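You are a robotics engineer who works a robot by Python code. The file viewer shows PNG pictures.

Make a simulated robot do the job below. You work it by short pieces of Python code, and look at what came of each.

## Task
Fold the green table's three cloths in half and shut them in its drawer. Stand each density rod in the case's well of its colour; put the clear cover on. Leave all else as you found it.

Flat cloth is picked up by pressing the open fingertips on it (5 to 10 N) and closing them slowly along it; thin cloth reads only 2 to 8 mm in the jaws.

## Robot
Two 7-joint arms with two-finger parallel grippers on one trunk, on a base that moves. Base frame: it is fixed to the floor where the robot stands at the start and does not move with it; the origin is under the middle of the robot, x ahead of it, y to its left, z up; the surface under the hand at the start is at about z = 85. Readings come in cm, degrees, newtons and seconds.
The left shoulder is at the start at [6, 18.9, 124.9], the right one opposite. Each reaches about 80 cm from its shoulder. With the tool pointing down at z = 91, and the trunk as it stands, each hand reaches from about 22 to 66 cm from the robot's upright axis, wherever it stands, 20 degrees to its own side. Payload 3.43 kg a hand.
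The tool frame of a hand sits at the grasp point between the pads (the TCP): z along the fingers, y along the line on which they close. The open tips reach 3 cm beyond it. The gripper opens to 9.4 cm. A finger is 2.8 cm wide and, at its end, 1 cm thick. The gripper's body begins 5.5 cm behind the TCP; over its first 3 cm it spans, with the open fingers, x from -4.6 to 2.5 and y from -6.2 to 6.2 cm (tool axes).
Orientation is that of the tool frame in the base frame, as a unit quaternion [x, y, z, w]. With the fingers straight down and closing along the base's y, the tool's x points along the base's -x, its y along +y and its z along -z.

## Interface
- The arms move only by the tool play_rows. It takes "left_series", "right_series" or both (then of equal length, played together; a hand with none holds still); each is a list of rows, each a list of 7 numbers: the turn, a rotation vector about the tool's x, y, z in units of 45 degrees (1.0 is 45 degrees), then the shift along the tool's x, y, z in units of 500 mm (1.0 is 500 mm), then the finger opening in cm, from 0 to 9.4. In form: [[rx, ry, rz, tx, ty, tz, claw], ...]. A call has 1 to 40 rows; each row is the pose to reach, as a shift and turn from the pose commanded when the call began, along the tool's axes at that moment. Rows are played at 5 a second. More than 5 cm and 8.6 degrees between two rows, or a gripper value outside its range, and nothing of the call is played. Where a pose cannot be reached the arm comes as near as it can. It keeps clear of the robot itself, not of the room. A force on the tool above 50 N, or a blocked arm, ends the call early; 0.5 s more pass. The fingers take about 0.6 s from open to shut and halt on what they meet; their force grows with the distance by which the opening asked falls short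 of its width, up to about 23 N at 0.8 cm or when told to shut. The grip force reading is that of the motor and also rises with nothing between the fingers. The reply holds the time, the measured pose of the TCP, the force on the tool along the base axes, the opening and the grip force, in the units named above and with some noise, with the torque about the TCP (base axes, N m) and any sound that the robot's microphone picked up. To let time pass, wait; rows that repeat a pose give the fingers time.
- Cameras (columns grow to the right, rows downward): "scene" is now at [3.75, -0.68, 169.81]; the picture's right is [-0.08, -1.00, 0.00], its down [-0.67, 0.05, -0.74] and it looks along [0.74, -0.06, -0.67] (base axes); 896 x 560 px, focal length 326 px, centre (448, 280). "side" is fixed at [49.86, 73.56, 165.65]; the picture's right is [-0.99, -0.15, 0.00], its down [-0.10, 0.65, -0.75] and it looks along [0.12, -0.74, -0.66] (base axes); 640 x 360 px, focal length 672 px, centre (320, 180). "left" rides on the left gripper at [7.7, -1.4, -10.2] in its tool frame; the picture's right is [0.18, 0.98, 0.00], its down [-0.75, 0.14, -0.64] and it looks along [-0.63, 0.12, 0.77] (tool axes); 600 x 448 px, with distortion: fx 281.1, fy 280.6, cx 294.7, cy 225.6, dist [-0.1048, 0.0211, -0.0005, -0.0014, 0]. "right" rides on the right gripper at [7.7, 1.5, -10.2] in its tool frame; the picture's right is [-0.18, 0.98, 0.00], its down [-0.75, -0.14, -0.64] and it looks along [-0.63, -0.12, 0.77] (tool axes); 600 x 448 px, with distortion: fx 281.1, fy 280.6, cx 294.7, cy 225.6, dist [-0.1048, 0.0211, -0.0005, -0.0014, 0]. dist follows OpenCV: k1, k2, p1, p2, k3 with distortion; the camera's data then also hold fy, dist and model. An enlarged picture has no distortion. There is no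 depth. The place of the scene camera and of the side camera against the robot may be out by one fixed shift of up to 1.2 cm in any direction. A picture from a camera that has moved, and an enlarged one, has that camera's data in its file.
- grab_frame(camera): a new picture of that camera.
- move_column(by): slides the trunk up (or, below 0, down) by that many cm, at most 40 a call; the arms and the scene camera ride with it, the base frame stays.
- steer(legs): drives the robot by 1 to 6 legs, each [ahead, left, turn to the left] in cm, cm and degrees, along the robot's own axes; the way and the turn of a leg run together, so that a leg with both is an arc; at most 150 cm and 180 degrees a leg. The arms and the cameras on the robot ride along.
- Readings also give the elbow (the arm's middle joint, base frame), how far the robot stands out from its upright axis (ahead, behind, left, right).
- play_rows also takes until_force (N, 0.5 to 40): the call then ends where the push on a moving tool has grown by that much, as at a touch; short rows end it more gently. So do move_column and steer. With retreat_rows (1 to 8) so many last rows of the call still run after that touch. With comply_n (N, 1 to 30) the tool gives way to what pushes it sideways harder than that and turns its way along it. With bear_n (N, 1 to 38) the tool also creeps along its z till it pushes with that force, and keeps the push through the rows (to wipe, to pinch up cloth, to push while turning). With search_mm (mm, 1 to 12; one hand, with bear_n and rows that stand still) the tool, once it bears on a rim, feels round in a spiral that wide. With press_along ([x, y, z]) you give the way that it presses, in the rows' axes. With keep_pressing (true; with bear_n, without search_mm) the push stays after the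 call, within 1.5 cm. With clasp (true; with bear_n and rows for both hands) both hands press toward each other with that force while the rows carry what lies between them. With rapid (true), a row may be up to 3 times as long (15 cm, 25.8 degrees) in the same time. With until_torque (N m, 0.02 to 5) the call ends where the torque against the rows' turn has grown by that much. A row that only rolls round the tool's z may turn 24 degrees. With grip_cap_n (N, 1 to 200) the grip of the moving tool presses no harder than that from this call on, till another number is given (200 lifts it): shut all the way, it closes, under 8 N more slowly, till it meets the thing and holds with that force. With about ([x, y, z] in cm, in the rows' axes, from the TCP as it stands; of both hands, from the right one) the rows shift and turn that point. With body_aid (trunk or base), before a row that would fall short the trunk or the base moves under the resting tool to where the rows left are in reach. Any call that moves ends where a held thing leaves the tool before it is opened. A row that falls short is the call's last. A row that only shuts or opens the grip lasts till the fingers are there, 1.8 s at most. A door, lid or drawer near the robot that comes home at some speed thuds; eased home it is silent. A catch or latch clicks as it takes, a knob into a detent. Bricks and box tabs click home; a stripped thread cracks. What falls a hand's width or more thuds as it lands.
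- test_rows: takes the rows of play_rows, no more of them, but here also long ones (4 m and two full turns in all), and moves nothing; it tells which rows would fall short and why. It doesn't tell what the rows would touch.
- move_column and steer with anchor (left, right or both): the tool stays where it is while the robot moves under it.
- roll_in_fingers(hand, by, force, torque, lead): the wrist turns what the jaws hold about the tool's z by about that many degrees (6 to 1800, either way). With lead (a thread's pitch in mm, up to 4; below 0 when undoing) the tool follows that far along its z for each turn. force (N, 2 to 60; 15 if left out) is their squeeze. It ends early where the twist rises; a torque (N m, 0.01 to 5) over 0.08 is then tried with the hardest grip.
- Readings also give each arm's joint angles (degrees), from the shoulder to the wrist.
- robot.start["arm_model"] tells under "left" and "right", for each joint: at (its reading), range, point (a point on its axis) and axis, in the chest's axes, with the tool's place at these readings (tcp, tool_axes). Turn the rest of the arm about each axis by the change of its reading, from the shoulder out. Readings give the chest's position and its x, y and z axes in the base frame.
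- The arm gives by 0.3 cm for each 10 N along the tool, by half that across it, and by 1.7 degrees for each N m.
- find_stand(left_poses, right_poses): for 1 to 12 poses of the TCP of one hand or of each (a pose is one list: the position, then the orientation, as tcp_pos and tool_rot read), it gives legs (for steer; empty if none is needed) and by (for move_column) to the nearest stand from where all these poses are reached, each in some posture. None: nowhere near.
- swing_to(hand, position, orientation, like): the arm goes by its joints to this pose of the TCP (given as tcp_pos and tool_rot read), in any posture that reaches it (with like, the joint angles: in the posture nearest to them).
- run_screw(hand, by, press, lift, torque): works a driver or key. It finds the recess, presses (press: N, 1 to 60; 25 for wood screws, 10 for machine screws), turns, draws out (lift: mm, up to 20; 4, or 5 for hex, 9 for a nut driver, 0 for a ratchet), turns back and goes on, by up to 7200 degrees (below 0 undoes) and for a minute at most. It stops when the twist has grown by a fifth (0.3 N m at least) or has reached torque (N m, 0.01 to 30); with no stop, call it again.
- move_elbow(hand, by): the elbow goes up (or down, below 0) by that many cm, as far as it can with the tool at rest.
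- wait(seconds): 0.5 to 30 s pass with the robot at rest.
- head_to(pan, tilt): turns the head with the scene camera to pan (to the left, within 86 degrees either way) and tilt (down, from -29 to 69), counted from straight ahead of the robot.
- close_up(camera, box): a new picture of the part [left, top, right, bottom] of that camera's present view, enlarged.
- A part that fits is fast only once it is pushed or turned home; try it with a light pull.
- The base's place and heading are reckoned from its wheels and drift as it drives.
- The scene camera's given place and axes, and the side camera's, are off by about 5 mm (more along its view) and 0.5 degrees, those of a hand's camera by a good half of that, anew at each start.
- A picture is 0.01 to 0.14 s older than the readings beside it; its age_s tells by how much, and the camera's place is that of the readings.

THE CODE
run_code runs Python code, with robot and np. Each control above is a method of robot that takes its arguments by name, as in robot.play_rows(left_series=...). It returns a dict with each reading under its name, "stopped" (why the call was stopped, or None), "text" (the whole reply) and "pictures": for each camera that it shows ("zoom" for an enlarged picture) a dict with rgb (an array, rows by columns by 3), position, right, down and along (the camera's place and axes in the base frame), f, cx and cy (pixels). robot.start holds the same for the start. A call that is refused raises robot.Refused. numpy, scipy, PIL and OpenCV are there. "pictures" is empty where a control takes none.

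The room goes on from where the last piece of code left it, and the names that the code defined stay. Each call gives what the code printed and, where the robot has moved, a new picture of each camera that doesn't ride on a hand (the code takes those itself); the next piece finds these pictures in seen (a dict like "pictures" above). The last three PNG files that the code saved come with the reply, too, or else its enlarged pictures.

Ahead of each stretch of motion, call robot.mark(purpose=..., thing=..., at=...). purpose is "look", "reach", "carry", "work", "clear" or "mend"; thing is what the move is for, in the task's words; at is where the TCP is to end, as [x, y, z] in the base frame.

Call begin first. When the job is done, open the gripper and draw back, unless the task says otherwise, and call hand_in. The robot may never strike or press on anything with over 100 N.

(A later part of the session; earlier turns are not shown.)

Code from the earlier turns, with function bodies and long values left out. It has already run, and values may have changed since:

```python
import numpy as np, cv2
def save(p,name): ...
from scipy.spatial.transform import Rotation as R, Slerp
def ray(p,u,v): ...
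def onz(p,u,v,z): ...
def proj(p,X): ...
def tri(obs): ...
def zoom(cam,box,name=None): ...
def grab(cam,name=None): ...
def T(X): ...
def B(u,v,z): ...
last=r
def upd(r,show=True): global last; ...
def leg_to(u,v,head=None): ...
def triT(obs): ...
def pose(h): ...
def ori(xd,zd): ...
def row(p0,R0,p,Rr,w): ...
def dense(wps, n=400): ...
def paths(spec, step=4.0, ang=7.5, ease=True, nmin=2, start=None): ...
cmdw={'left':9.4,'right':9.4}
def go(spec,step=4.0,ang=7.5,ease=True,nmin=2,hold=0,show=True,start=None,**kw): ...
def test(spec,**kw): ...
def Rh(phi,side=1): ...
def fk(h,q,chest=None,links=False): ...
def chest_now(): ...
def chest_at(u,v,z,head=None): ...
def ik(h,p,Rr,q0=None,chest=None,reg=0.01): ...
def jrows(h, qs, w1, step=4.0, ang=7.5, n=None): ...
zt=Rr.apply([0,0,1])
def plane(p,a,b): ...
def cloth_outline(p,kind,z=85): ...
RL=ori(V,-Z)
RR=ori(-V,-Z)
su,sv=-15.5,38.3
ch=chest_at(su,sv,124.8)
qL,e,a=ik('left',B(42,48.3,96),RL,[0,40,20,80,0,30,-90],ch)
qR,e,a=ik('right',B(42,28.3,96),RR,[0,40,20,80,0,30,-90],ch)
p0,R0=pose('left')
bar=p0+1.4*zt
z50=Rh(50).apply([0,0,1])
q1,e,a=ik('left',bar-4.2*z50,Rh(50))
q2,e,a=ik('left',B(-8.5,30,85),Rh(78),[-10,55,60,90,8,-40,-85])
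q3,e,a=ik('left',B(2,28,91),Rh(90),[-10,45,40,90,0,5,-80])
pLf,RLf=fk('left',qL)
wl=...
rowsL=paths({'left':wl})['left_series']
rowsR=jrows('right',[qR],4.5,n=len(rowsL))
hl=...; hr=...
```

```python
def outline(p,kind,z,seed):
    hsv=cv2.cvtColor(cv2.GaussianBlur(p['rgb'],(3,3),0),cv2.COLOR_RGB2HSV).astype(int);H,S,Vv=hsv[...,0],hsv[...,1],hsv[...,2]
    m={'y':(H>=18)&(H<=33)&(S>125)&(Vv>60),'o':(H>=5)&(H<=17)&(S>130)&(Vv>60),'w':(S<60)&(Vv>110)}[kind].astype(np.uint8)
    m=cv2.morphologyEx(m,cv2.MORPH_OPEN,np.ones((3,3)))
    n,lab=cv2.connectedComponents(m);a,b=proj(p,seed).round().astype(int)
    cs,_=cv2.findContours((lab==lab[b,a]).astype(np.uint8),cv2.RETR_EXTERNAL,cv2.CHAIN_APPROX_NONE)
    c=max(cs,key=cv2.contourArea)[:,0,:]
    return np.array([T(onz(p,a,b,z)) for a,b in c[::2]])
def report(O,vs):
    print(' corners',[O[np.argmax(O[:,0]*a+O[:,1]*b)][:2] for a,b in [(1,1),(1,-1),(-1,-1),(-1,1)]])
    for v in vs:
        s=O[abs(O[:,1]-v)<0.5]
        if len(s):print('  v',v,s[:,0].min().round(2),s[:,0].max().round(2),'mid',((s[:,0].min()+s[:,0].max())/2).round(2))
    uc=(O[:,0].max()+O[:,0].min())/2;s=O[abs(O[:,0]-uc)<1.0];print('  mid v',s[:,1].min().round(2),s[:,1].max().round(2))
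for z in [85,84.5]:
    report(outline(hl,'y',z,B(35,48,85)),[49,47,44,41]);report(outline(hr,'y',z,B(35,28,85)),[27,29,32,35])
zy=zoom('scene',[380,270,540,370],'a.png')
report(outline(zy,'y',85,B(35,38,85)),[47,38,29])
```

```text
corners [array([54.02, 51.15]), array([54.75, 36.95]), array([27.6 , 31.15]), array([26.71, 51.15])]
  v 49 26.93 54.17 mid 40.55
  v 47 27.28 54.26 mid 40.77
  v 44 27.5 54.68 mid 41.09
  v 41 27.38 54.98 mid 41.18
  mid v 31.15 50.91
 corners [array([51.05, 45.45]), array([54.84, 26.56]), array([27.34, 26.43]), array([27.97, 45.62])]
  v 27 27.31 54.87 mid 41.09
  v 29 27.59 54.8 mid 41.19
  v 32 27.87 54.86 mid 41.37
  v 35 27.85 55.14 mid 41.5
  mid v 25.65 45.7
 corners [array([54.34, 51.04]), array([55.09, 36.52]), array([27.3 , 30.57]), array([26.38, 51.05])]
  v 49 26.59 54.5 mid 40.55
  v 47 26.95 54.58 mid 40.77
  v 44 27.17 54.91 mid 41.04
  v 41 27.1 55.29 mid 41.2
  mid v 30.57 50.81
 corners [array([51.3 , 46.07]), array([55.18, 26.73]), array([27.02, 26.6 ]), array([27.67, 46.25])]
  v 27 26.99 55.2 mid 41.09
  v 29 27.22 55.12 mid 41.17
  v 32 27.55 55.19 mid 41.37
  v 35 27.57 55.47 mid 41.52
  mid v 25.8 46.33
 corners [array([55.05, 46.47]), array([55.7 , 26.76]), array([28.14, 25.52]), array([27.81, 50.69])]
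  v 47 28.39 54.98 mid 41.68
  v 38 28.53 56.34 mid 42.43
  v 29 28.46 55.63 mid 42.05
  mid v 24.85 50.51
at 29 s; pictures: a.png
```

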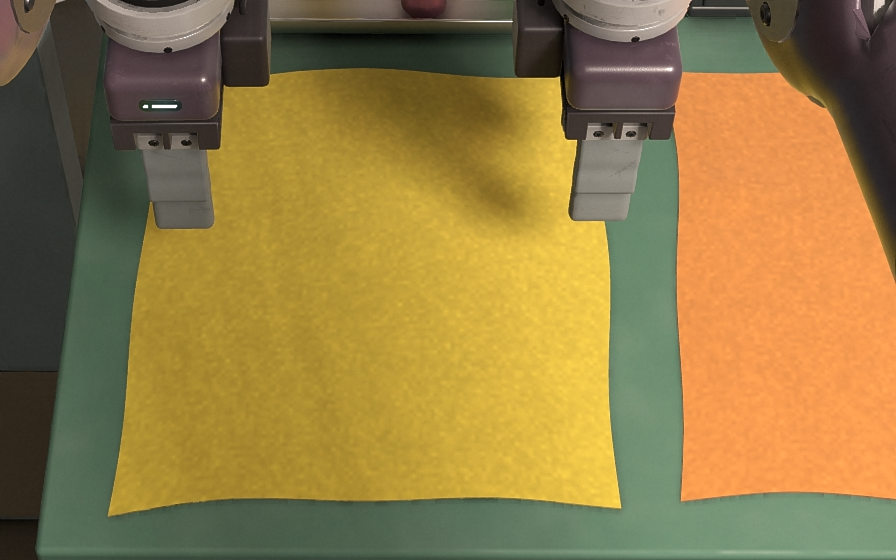

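```python
def pinch(pl,pr,w=4.5,still=6,z=88.7,name='cloth',Rl=None,Rr_=None):
    robot.mark(purpose='reach',thing=name,at=list(B(*pl,88)))
    go({'left':[(B(*pl,z),Rl or RL,w)],'right':[(B(*pr,z),Rr_ or RR,w)]},step=2.5)
    robot.mark(purpose='work',thing=name,at=list(B(*pl,88)))
    ws=[w]*still+list(np.arange(w-0.5,-0.01,-0.5))+[0]
    rows=[[0,0,0,0,0,0,float(max(0,k))] for k in ws]
    upd(robot.play_rows(left_series=rows,right_series=rows,bear_n=7));cmdw.update(left=0,right=0)
pinch((40.75,47.6),(41.2,28.9),name='yellow cloth')
hl=grab('left','a.png');hr=grab('right','b.png');zy=zoom('scene',[380,270,540,370],'c.png')
```

```text
t 31.3 stopped: None | base [-27.71, 29.32, 20.0] T [-15.88  37.08] chest z 124.82
  left T [40.72 47.53 88.7 ] F [-0.48 -0.14  0.1 ] w 4.42 g 0.1 q [-9.6, 72.8, 8.4, 60.5, 0.2, 37.9, -80.4]
  right T [41.07 28.89 88.87] F [-0.06  0.13  0.1 ] w 4.51 g 0.1 q [-11.8, 73.3, 10.1, 56.0, 0.0, 40.4, -78.6]
  >> ["left joints allow a turn about the tool's z of: [90.0, -250.0]", "right joints allow a turn about the tool's z of: [250.0, -90.0]"]
t 36.5 stopped: None | base [-27.71, 29.32, 20.0] T [-15.88  37.08] chest z 124.82
  left T [40.87 47.5  88.45] F [2.34 0.85 7.  ] w 0.26 g 22.6 q [-9.6, 73.8, 8.2, 59.4, -0.1, 38.1, -80.1]
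  right T [41.06 28.89 88.01] F [-1.66 -0.46  8.7 ] w 0.26 g 22.9 q [-11.9, 75.1, 9.8, 54.4, -0.3, 40.2, -78.2]
  >> ["left joints allow a turn about the tool's z of: [90.0, -250.0]", "right joints allow a turn about the tool's z of: [250.0, -90.0]"]
at 37 s; pictures: scene, side, a.png, b.png, c.png
```

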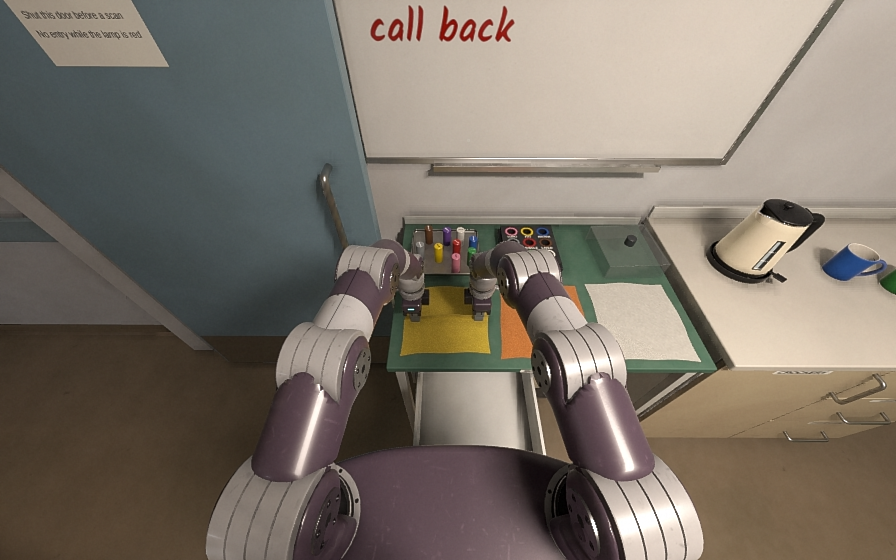

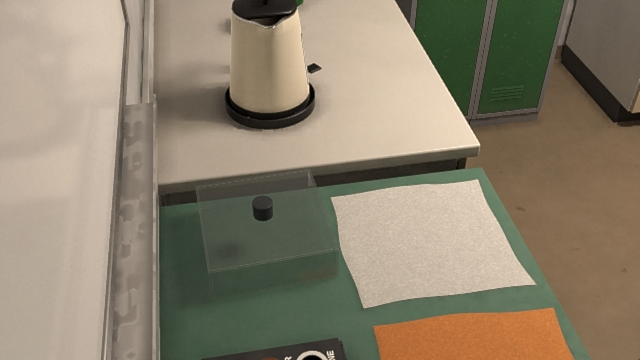

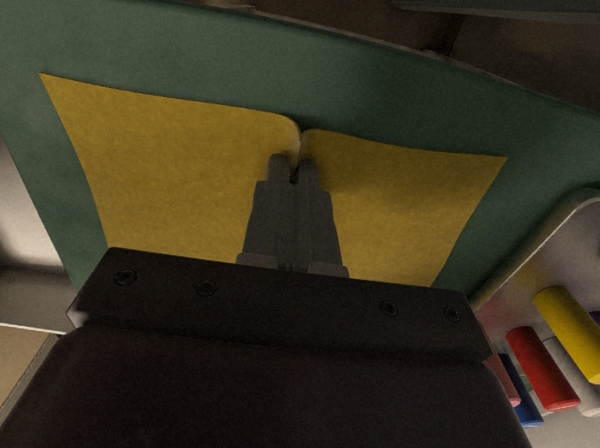

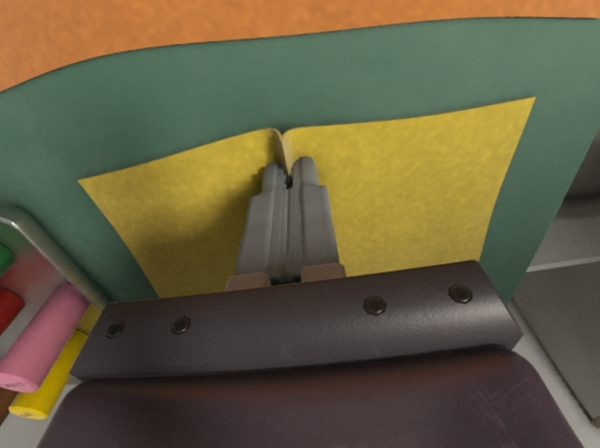

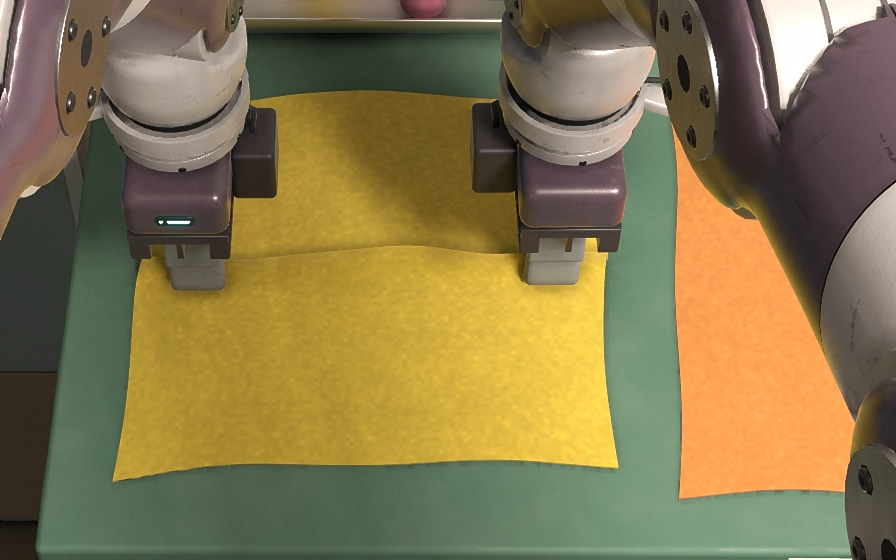

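```python
def both(dl,Rl=None,Rr_=None,w=0):
    pl,_=pose('left');pr,_=pose('right')
    return {'left':[(pl+B(*d),Rl or RL,w) for d in dl],'right':[(pr+B(*d),Rr_ or RR,w) for d in dl]}
sp=both([(0,0,7),(-3,0,13),(-9,0,15)])
test(sp,step=2.2)
robot.mark(purpose='work',thing='yellow cloth',at=list(sp['left'][-1][0]))
go(sp,step=2.2)
hl=grab('left','a.png');hr=grab('right','b.png');zy=zoom('scene',[360,260,560,385],'c.png')
```

```text
12 rows: every row is in reach
t 39.4 stopped: None | base [-27.71, 29.32, 20.0] T [-15.88  37.08] chest z 124.82
  left T [ 31.84  47.55 103.17] F [-0.38 -1.03  0.1 ] w 0.26 g 23.0 q [-11.5, 37.1, 15.8, 93.1, 0.4, 34.2, -78.6]
  right T [ 32.13  28.79 102.75] F [-0.02  1.39  0.1 ] w 0.26 g 23.2 q [-14.0, 37.2, 18.7, 89.1, 0.3, 35.2, -76.2]
  >> ["left joints allow a turn about the tool's z of: [90.0, -250.0]", "right joints allow a turn about the tool's z of: [240.0, -90.0]"]
at 40 s; pictures: scene, side, a.png, b.png, c.png
```

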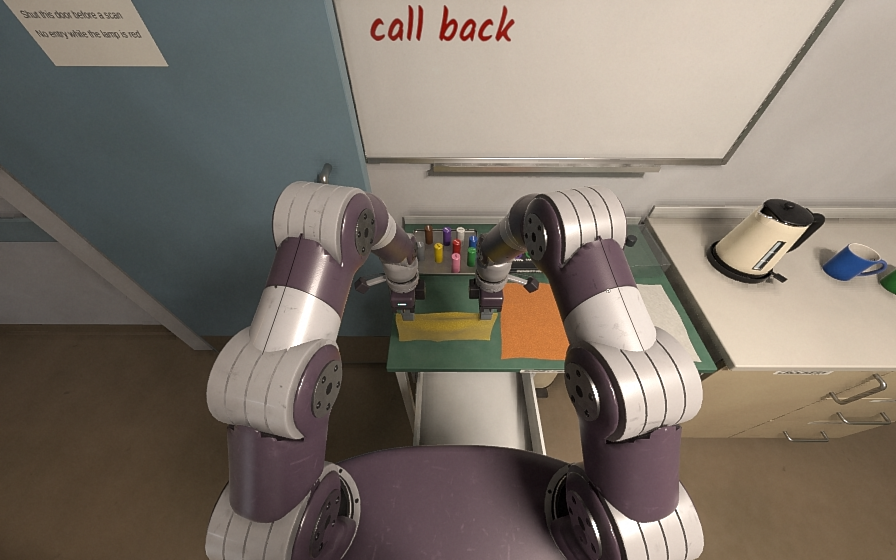

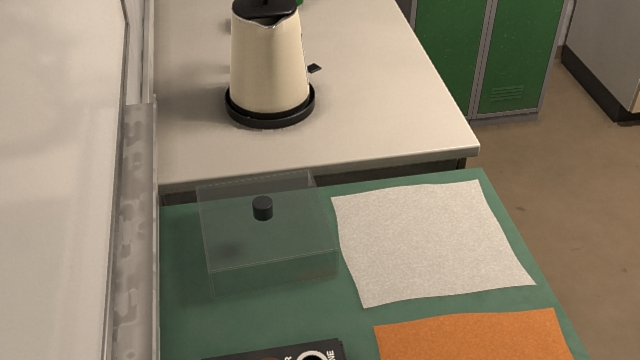

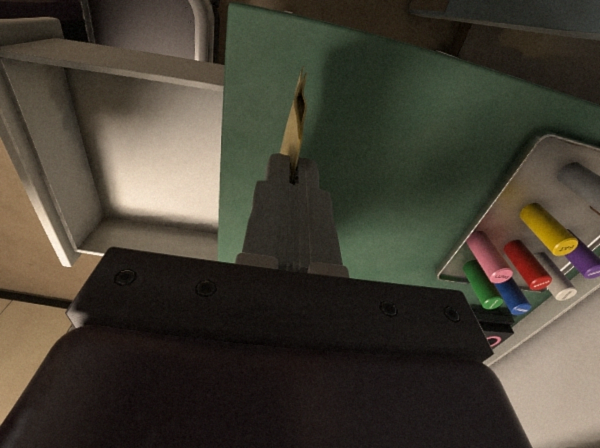

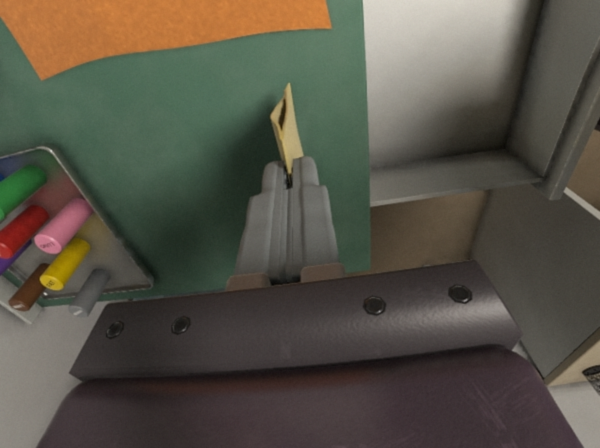

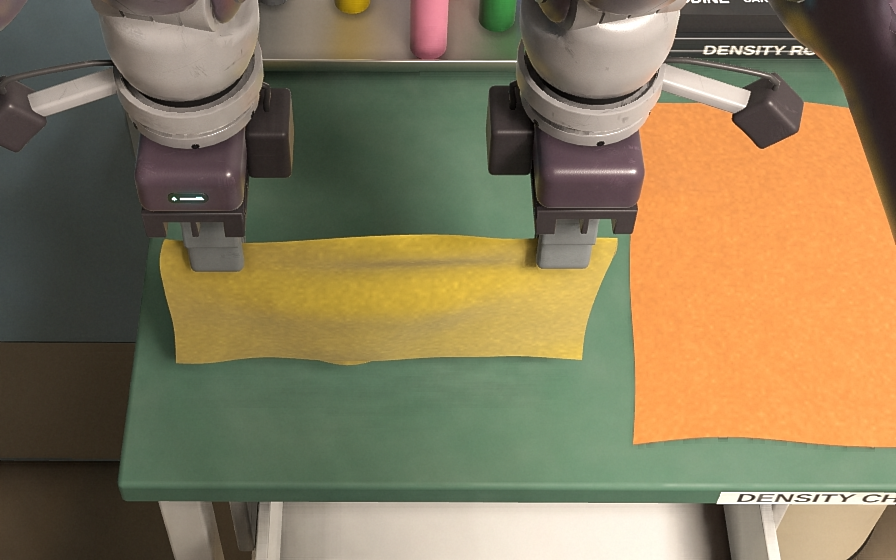

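```python
hlA,hrA=hl,hr
robot.mark(purpose='carry',thing='yellow cloth',at=list(B(6,39.5,73.5)))
upd(robot.steer(legs=[leg_to(-26.5,29.1)]))
hl=grab('left','a.png');hr=grab('right','b.png');zy=zoom('scene',[340,290,580,440],'c.png')
```

```text
t 41.8 stopped: None | base [-34.64, 18.82, 20.6] T [-26.01  29.62] chest z 124.81
  left T [ 21.4   40.12 103.13] F [-0.28 -0.75 -0.6 ] w 0.26 g 22.9 q [-11.5, 37.1, 15.8, 93.1, 0.3, 34.2, -78.6]
  right T [ 21.82  21.4  102.72] F [0.02 1.8  0.  ] w 0.26 g 22.9 q [-14.1, 37.3, 18.7, 88.9, 0.3, 35.2, -76.2]
at 42 s; pictures: scene, side, a.png, b.png, c.png
```

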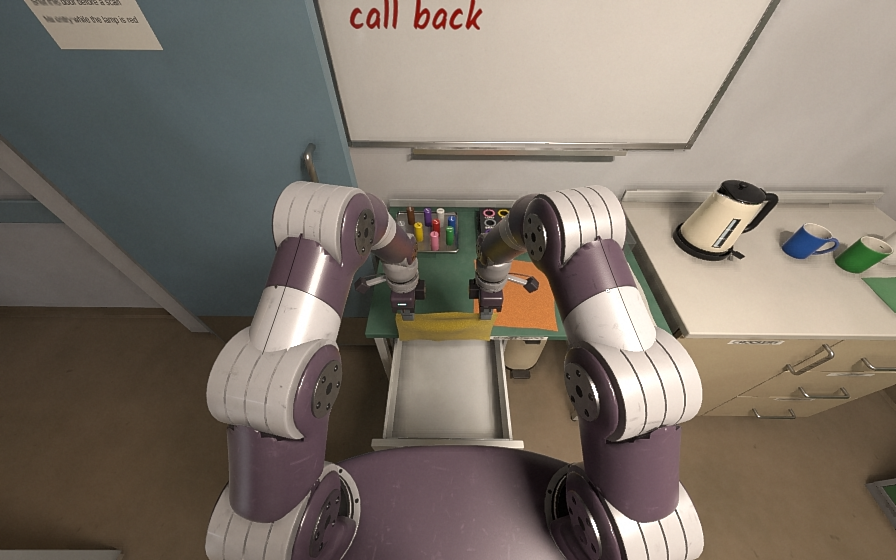

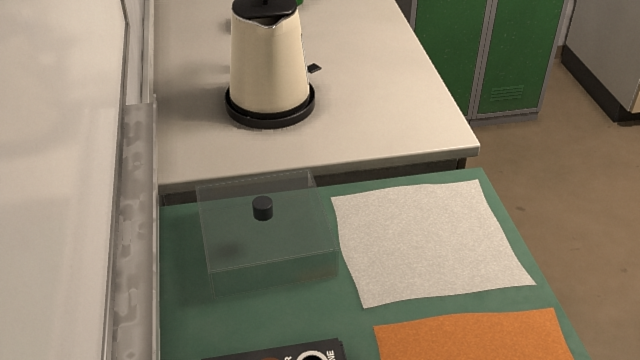

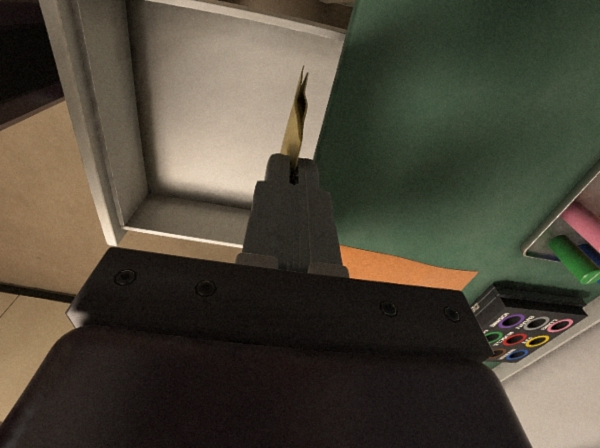

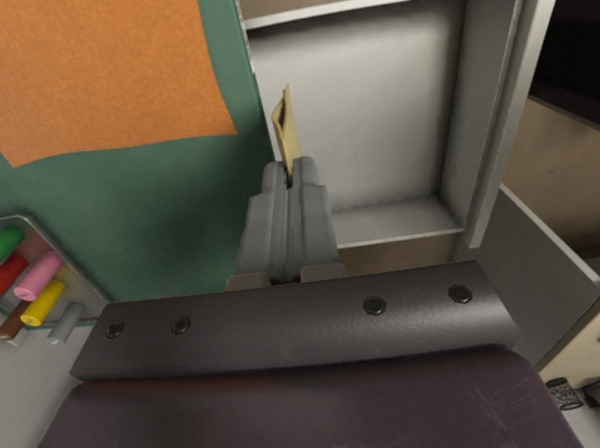

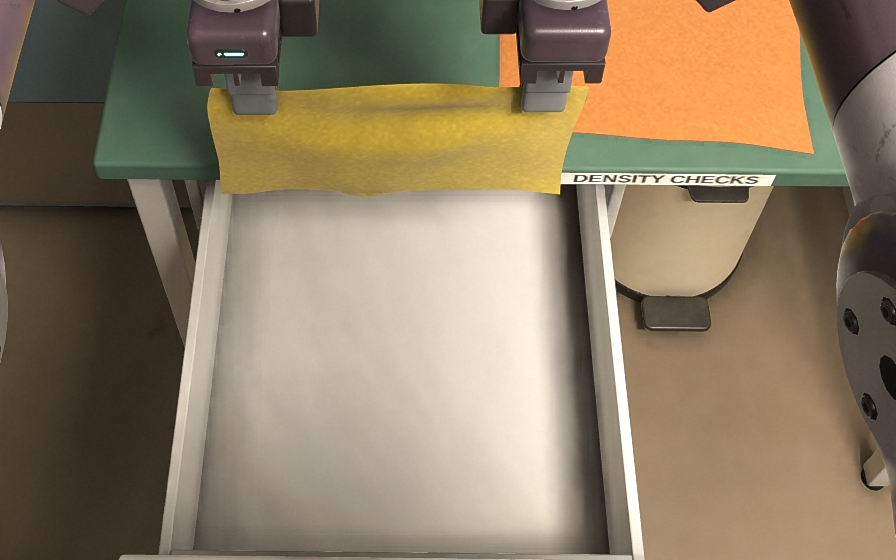

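```python
def onv(p,a,b,v):
    o,d=ray(p,a,b);o=T(o);d=T(d);return o+d*(v-o[1])/d[1]
def onu(p,a,b,u):
    o,d=ray(p,a,b);o=T(o);d=T(d);return o+d*(u-o[0])/d[0]
print('floor corner R',triT([(hl,149,194),(hlA,105,216)]),'top corner R',triT([(hl,125,227),(hlA,76,250)]))
print('floor corner L',triT([(hr,439,194),(hrA,508,149)]),'top corner L',triT([(hr,465,229),(hrA,546,178)]))
for z in [68,69,70]:
    print(z,T(onz(hl,149,194,z)),T(onz(hr,439,194,z)),T(onz(zy,197,540,z)),T(onz(zy,608,540,z)))
for z in [78,79,80]:
    print(z,T(onz(hl,125,227,z)),T(onz(hr,465,229,z)),T(onz(zy,173,548,z)),T(onz(zy,633,548,z)))
print('table edge',T(onz(hl,348,40,85)),T(onz(hr,250,70,85)),T(onz(zy,150,163,85)),T(onz(zy,800,170,85)))
```

```text
floor corner R (array([-1.75, 14.64, 70.04]), [0.08, 0.08]) top corner R (array([-0.84, 16.13, 81.21]), [0.06, 0.06])
floor corner L (array([-0.28, 45.  , 72.14]), [0.2, 0.2]) top corner L (array([-0.83, 45.46, 81.06]), [0.02, 0.02])
68 [-2.76 12.98 68.  ] [-2.24 47.94 68.  ] [ 2.99 45.65 68.  ] [ 3.14 13.94 68.  ]
69 [-2.25 13.75 69.  ] [-1.73 47.17 69.  ] [ 2.73 45.49 69.  ] [ 2.88 14.1  69.  ]
70 [-1.75 14.53 70.  ] [-1.22 46.4  70.  ] [ 2.47 45.33 70.  ] [ 2.62 14.26 70.  ]
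78 [-2.92 12.85 78.  ] [-2.91 48.55 78.  ] [-0.13 45.66 78.  ] [ 0.03 13.83 78.  ]
79 [-2.27 13.85 79.  ] [-2.23 47.55 79.  ] [-0.38 45.48 79.  ] [-0.23 14.   79.  ]
80 [-1.61 14.85 80.  ] [-1.56 46.54 80.  ] [-0.63 45.3  80.  ] [-0.48 14.18 80.  ]
table edge [24.92 46.28 85.  ] [25.28 17.84 85.  ] [26.25 49.79 85.  ] [25.87 -1.25 85.  ]
at 42 s; pictures: none, as the robot has not moved
```

```python
def lay_spec(vc=30.4,du=0,dz=0):
    pl=T(pose('left')[0]);pr=T(pose('right')[0]);hw=(pl[1]-pr[1])/2;zo=(pl[2]-pr[2])/2
    W=[(21.0,92),(19.6,85),(16.3,81),(8.2,75.2),(6.2,74.3)]
    return {'left':[(B(u+du,vc+hw,z+zo+dz),RL,0) for u,z in W],'right':[(B(u+du,vc-hw,z-zo+dz),RR,0) for u,z in W]}
sp=lay_spec()
t=test(sp,step=2.0)
if 'every row' in t['text']:
    robot.mark(purpose='carry',thing='yellow cloth',at=list(sp['left'][-1][0]))
    go(sp,step=2.0)
    hl=grab('left','a.png');hr=grab('right','b.png');zy=zoom('scene',[340,310,580,460],'c.png')
```

```text
20 rows: every row is in reach
t 48.9 stopped: None | base [-34.64, 18.83, 20.6] T [-26.01  29.63] chest z 124.78
  left T [ 6.12 39.78 74.58] F [-0.09  0.03  0.1 ] w 0.26 g 22.8 q [-18.6, 71.9, 32.8, 86.8, -0.6, -11.6, -71.1]
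  right T [ 6.33 21.09 74.03] F [-0.34  0.23  0.9 ] w 0.26 g 23.1 q [-21.3, 69.2, 40.3, 78.9, 0.3, -8.5, -68.9]
  >> ["left joints allow a turn about the tool's z of: [100.0, -240.0]", "right joints allow a turn about the tool's z of: [240.0, -100.0]"]
at 49 s; pictures: scene, side, a.png, b.png, c.png
```

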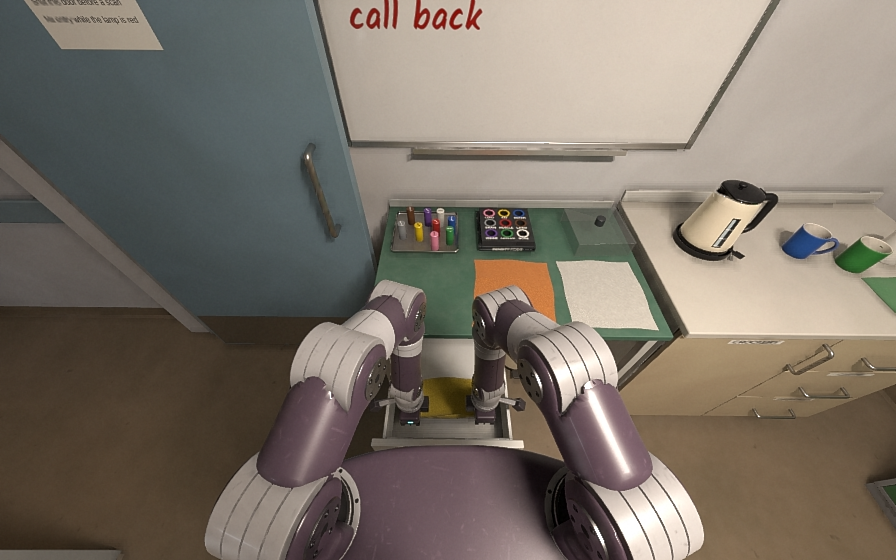

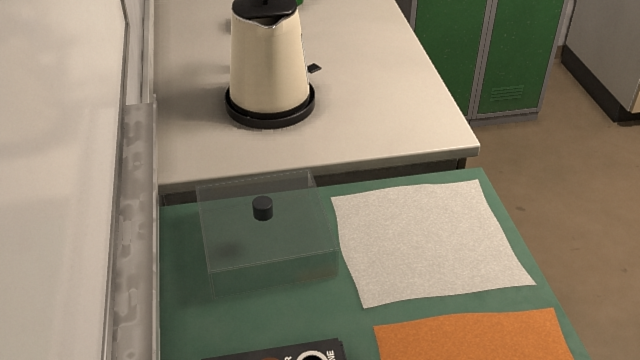

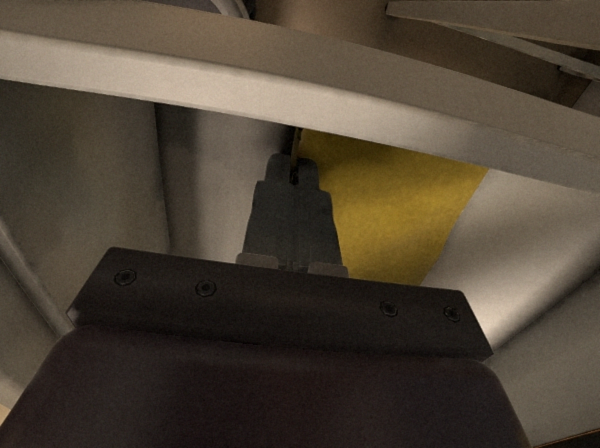

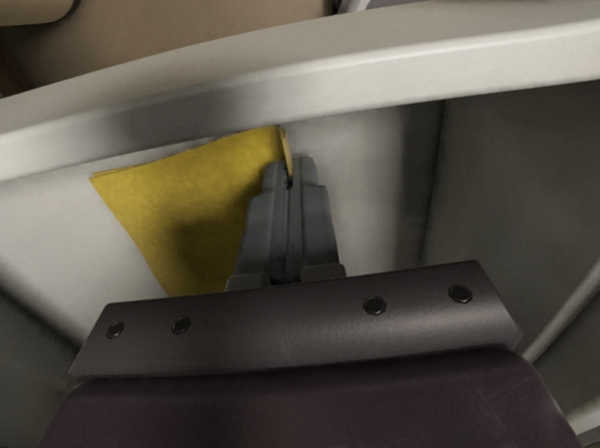

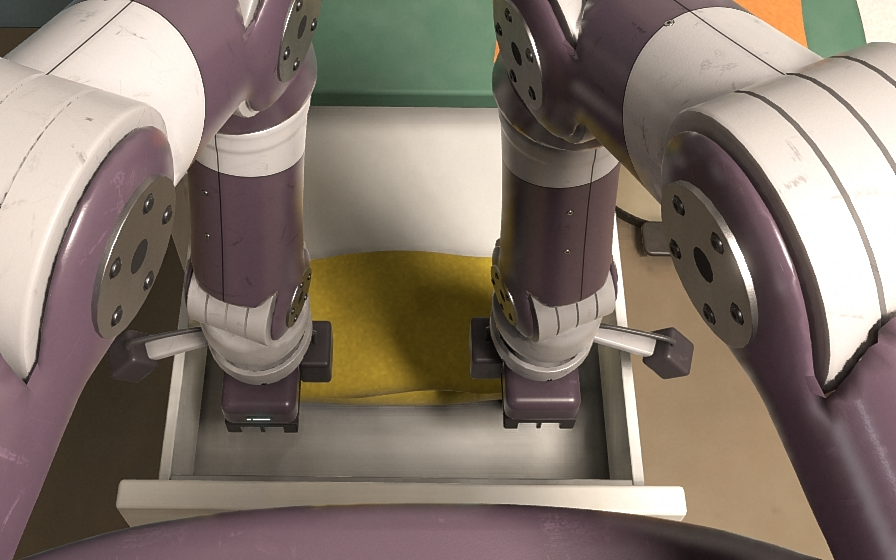

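```python
sp=both([(-0.8,0,0)],w=4.5)
robot.mark(purpose='clear',thing='yellow cloth',at=list(sp['left'][-1][0]))
go(sp,nmin=3,ease=False)
hl=grab('left','a.png');hr=grab('right','b.png');zy=zoom('scene',[380,360,520,448],'c.png')
```

```text
t 49.8 stopped: None | base [-34.64, 18.83, 20.6] T [-26.01  29.63] chest z 124.78
  left T [ 5.31 39.8  74.54] F [-0.23 -0.34  0.1 ] w 4.48 g 0.1 q [-19.1, 71.7, 33.6, 87.6, -0.6, -12.9, -70.6]
  right T [ 5.46 21.06 74.02] F [0.03 0.09 0.1 ] w 4.48 g 0.1 q [-22.0, 68.9, 41.1, 79.8, 0.2, -9.8, -68.2]
  >> ["left joints allow a turn about the tool's z of: [100.0, -240.0]", "right joints allow a turn about the tool's z of: [240.0, -100.0]"]
at 50 s; pictures: scene, side, a.png, b.png, c.png
```

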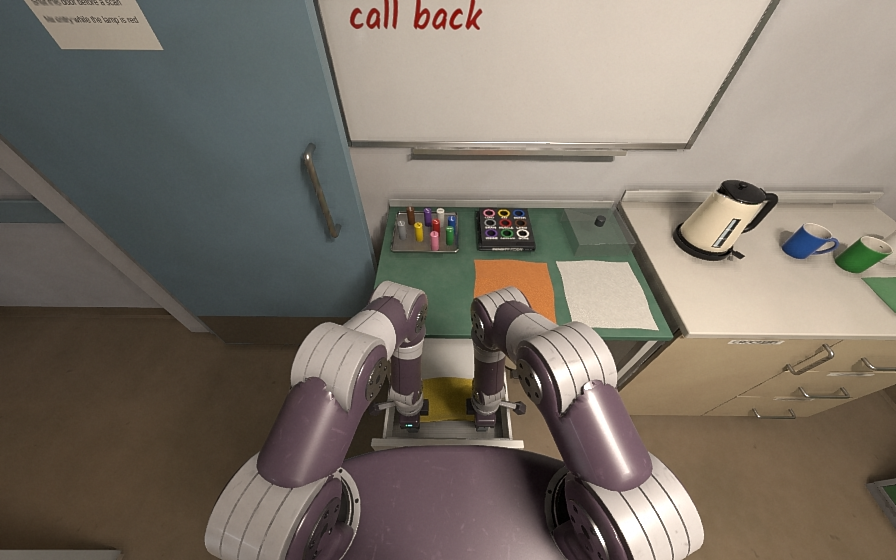

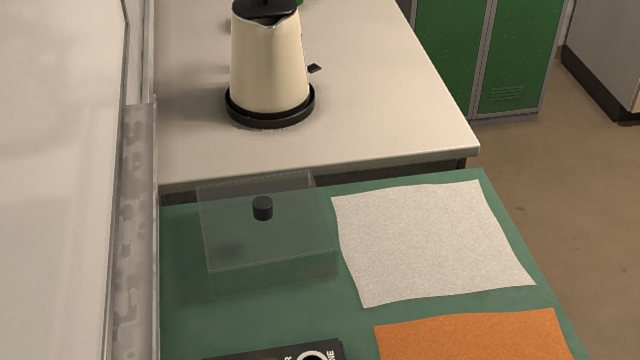

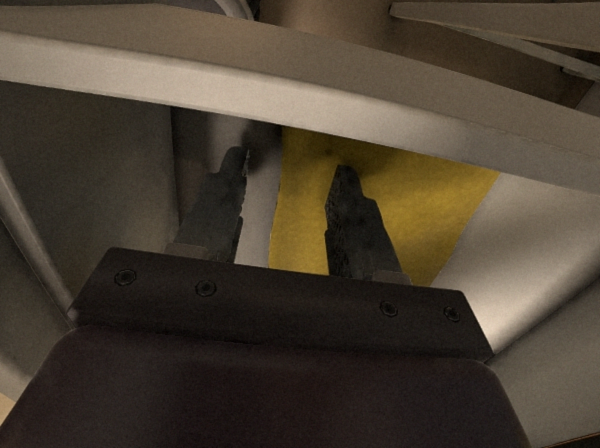

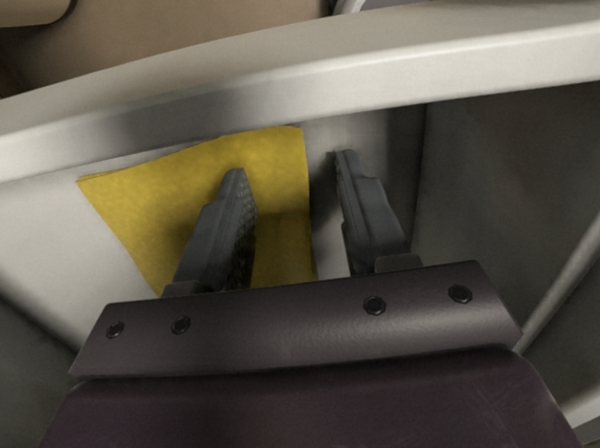

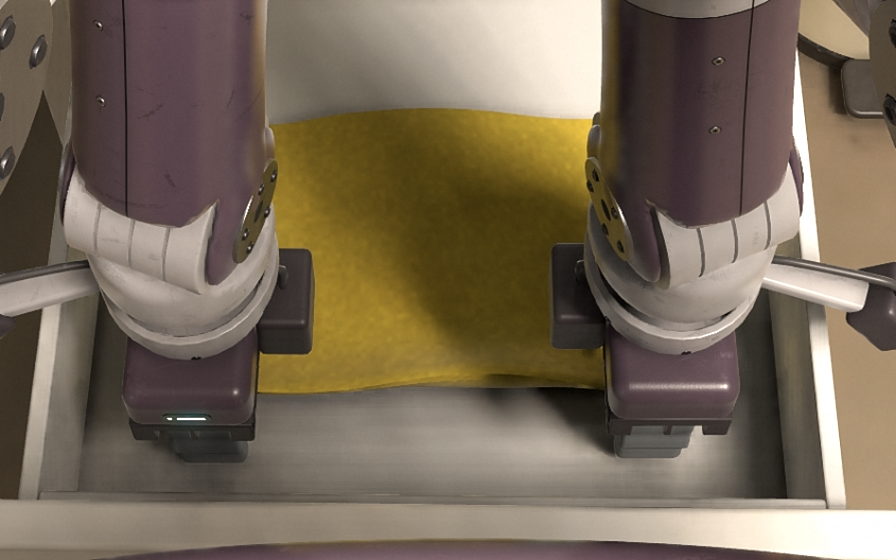

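```python
def base(): return T(np.array(last['robot x, y, heading'][:2]+[0.]))
def rise(hw=9.4):
    b=base();vc=b[1]+0.3;pl=T(pose('left')[0]);pr=T(pose('right')[0])
    W=[(pl[0]+0.5,81,0),(12,90,0.5),(b[0]+57.3,96,1)]
    return {'left':[(B(u,pl[1]*(1-k)+k*(vc+hw),z),RL,4.5) for u,z,k in W],'right':[(B(u,pr[1]*(1-k)+k*(vc-hw),z),RR,4.5) for u,z,k in W]}
sp=rise();t=test(sp)
if 'every row' in t['text']:
    robot.mark(purpose='clear',thing='yellow cloth',at=list(sp['left'][-1][0]))
    go(sp)
    zy=zoom('scene',[360,335,540,448],'c.png')
    report(outline(zy,'y',70,B(12,30,70)),[20,25,30,35,40])
```

```text
12 rows: every row is in reach
t 53.1 stopped: None | base [-34.64, 18.82, 20.6] T [-26.01  29.62] chest z 125.17
  left T [31.24 39.34 96.09] F [-0.51 -0.24 -0.1 ] w 4.48 g 0.1 q [-10.5, 67.2, 1.2, 67.9, -0.5, 43.5, -79.1]
  right T [31.35 20.41 95.93] F [-0.25  0.2   0.2 ] w 4.48 g 0.1 q [-10.4, 64.6, 8.0, 62.8, 0.4, 44.5, -79.5]
  >> ["left joints allow a turn about the tool's z of: [90.0, -250.0]", "right joints allow a turn about the tool's z of: [250.0, -90.0]"]
 corners [array([18.34, 43.45]), array([18.99, 18.37]), array([ 5.89, 17.38]), array([ 5.66, 42.66])]
  v 20 5.88 18.98 mid 12.43
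  v 25 6.41 19.09 mid 12.75
  v 30 6.38 19.46 mid 12.92
  v 35 5.97 19.11 mid 12.54
  v 40 5.89 18.49 mid 12.19
  mid v 17.72 42.95
at 53 s; pictures: scene, side, c.png
```

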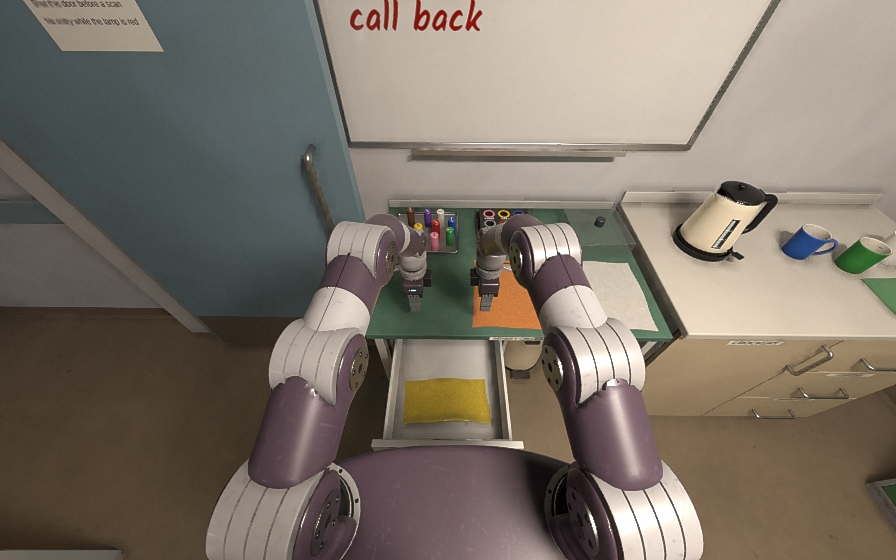

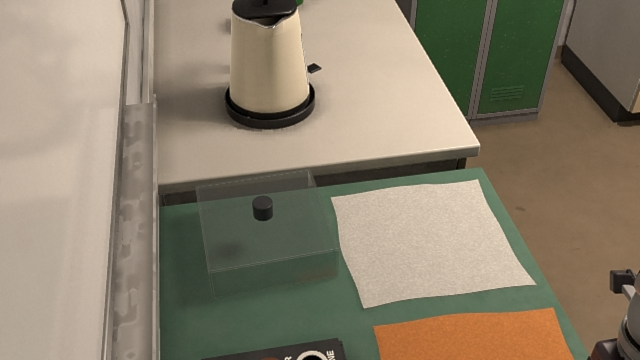

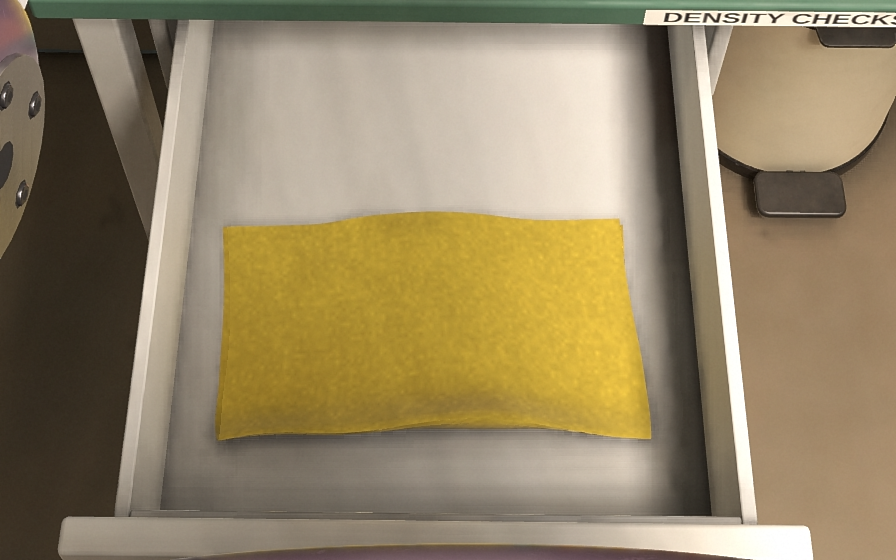

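```python
robot.mark(purpose='reach',thing='orange cloth',at=list(B(41.5,18.5,88)))
upd(robot.steer(legs=[leg_to(-15.3,8.4)]))
hl=grab('left','a.png');hr=grab('right','b.png')
report(outline(hl,'o',85.3,B(35,18,85)),[20,18,15,12]);report(outline(hr,'o',85,B(35,0,85)),[-2,0,3,6])
```

```text
t 55.5 stopped: None | base [-18.1, 2.47, 20.2] T [-16.13   8.57] chest z 125.18
  left T [41.42 18.03 96.13] F [-0.54 -0.02 -0.1 ] w 4.48 g 0.0 q [-10.6, 67.2, 1.2, 68.0, -0.6, 43.4, -79.0]
  right T [41.39 -0.86 95.97] F [0.17 0.47 0.4 ] w 4.48 g 0.0 q [-10.5, 64.4, 8.1, 63.0, 0.0, 44.4, -79.1]
 corners [array([54.51, 21.49]), array([54.43,  7.6 ]), array([26.88,  2.26]), array([27.64, 23.41])]
  v 20 27.92 54.48 mid 41.2
  v 18 28.02 54.45 mid 41.23
  v 15 27.84 54.47 mid 41.16
  v 12 27.5 54.63 mid 41.06
  mid v 2.09 22.33
 corners [array([50.25, 17.09]), array([53.66, -3.25]), array([26.41, -1.36]), array([28.37, 17.26])]
  v -2 27.42 53.87 mid 40.65
  v 0 26.46 53.88 mid 40.17
  v 3 27.0 54.31 mid 40.66
  v 6 27.44 54.91 mid 41.18
  mid v -3.18 17.38
at 55 s; pictures: scene, side, a.png, b.png
```

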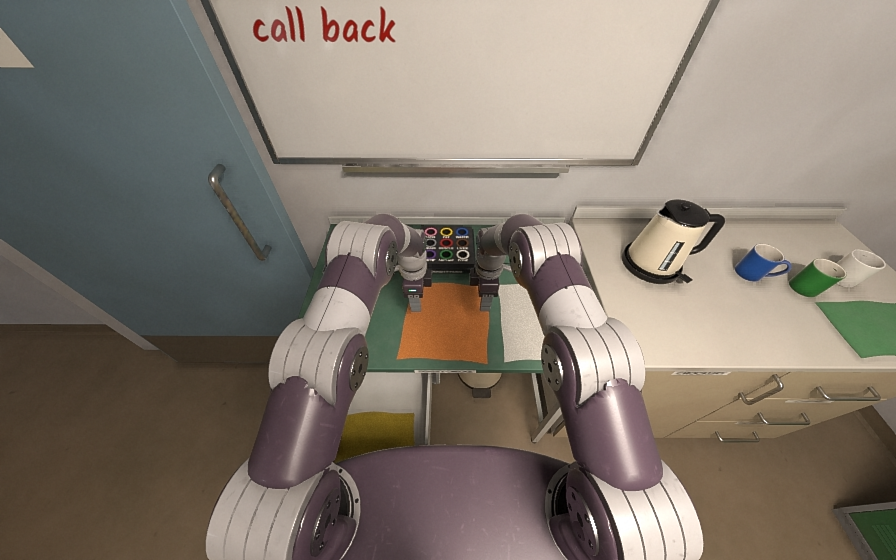

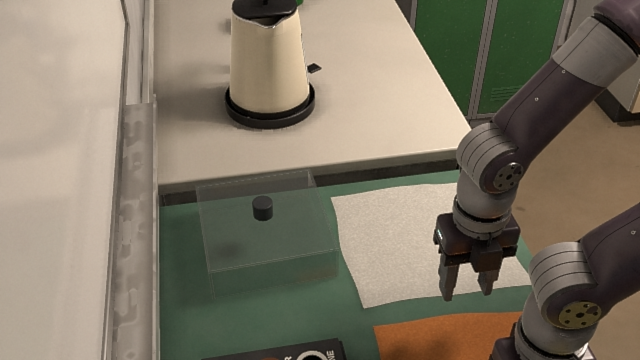

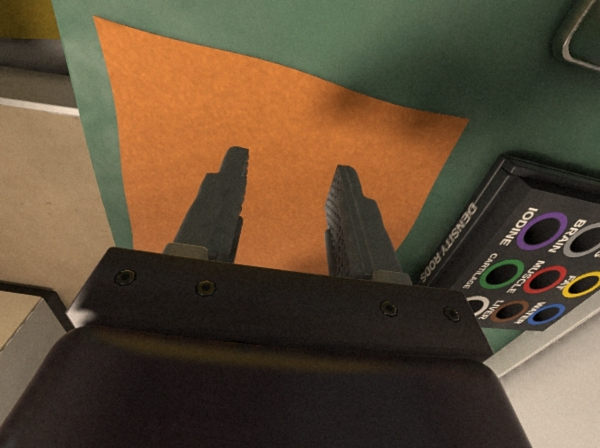

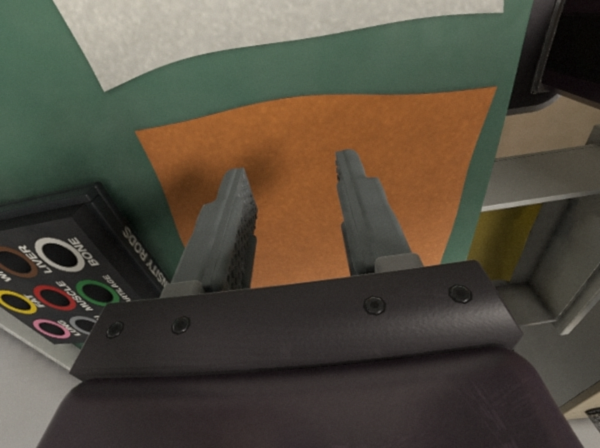

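```python
rz=R.from_rotvec([0,0,np.radians(-3)])
pinch((41.15,19.0),(40.25,0.2),name='orange cloth',Rl=rz*RL,Rr_=rz*RR,still=5,z=88.7)
hl=grab('left','a.png');hr=grab('right','b.png')
def lift(name):
    pl=T(pose('left')[0]);pr=T(pose('right')[0]);c=(pl+pr)/2;hw=np.linalg.norm((pl-pr)[:2])/2;dz=(pl[2]-pr[2])/2
    Rl,Rr_=pose('left')[1],pose('right')[1]
    sp={'left':[(B(*(pl+[0,0,7])),Rl,0)]+[(B(c[0]+du,c[1]+hw,c[2]+dz+z),RL,0) for du,z in [(-3,13),(-9,15)]],
        'right':[(B(*(pr+[0,0,7])),Rr_,0)]+[(B(c[0]+du,c[1]-hw,c[2]-dz+z),RR,0) for du,z in [(-3,13),(-9,15)]]}
    robot.mark(purpose='work',thing=name,at=list(sp['left'][-1][0]))
    go(sp,step=2.2)
if 0.15<last['left_width']<0.9 and 0.15<last['right_width']<0.9:
    lift('orange cloth')
    zy=zoom('scene',[360,260,560,385],'c.png')
```

```text
t 56.8 stopped: None | base [-18.1, 2.48, 20.2] T [-16.13   8.58] chest z 125.18
  left T [41.13 19.02 88.65] F [ 0.21 -0.29  0.  ] w 4.48 g 0.1 q [-9.4, 76.9, 2.8, 61.4, 0.2, 38.7, -83.4]
  right T [40.26  0.2  88.73] F [-0.06  0.13  0.1 ] w 4.48 g 0.1 q [-11.9, 73.3, 9.8, 58.1, -0.1, 38.9, -75.0]
  >> ["left joints allow a turn about the tool's z of: [90.0, -250.0]", "right joints allow a turn about the tool's z of: [240.0, -90.0]"]
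t 66.4 stopped: None | base [-18.1, 2.48, 20.2] T [-16.13   8.58] chest z 125.18
  left T [41.32 18.99 88.46] F [0.84 0.54 7.4 ] w 0.26 g 22.8 q [-9.4, 77.8, 2.6, 60.2, -0.1, 38.8, -83.1]
  right T [40.39  0.24 88.01] F [ 0.31 -0.33  6.4 ] w 0.54 g 2.5 q [-11.9, 74.8, 9.6, 56.5, 0.0, 38.8, -75.4]
  >> ["left joints allow a turn about the tool's z of: [90.0, -250.0]", "right joints allow a turn about the tool's z of: [240.0, -90.0]"]
t 69.3 stopped: None | base [-18.1, 2.48, 20.2] T [-16.13   8.58] chest z 125.18
  left T [ 31.82  19.07 103.26] F [-0.38  0.14  0.  ] w 0.26 g 23.0 q [-11.5, 40.6, 10.2, 96.1, -0.3, 33.6, -78.3]
  right T [ 31.73   0.27 102.64] F [-0.05  0.44  0.2 ] w 0.26 g 22.4 q [-14.3, 38.0, 17.8, 90.2, -0.2, 34.0, -75.7]
  >> ["left joints allow a turn about the tool's z of: [90.0, -250.0]", "right joints allow a turn about the tool's z of: [240.0, -90.0]"]
at 69 s; pictures: scene, side, a.png, b.png, c.png
```

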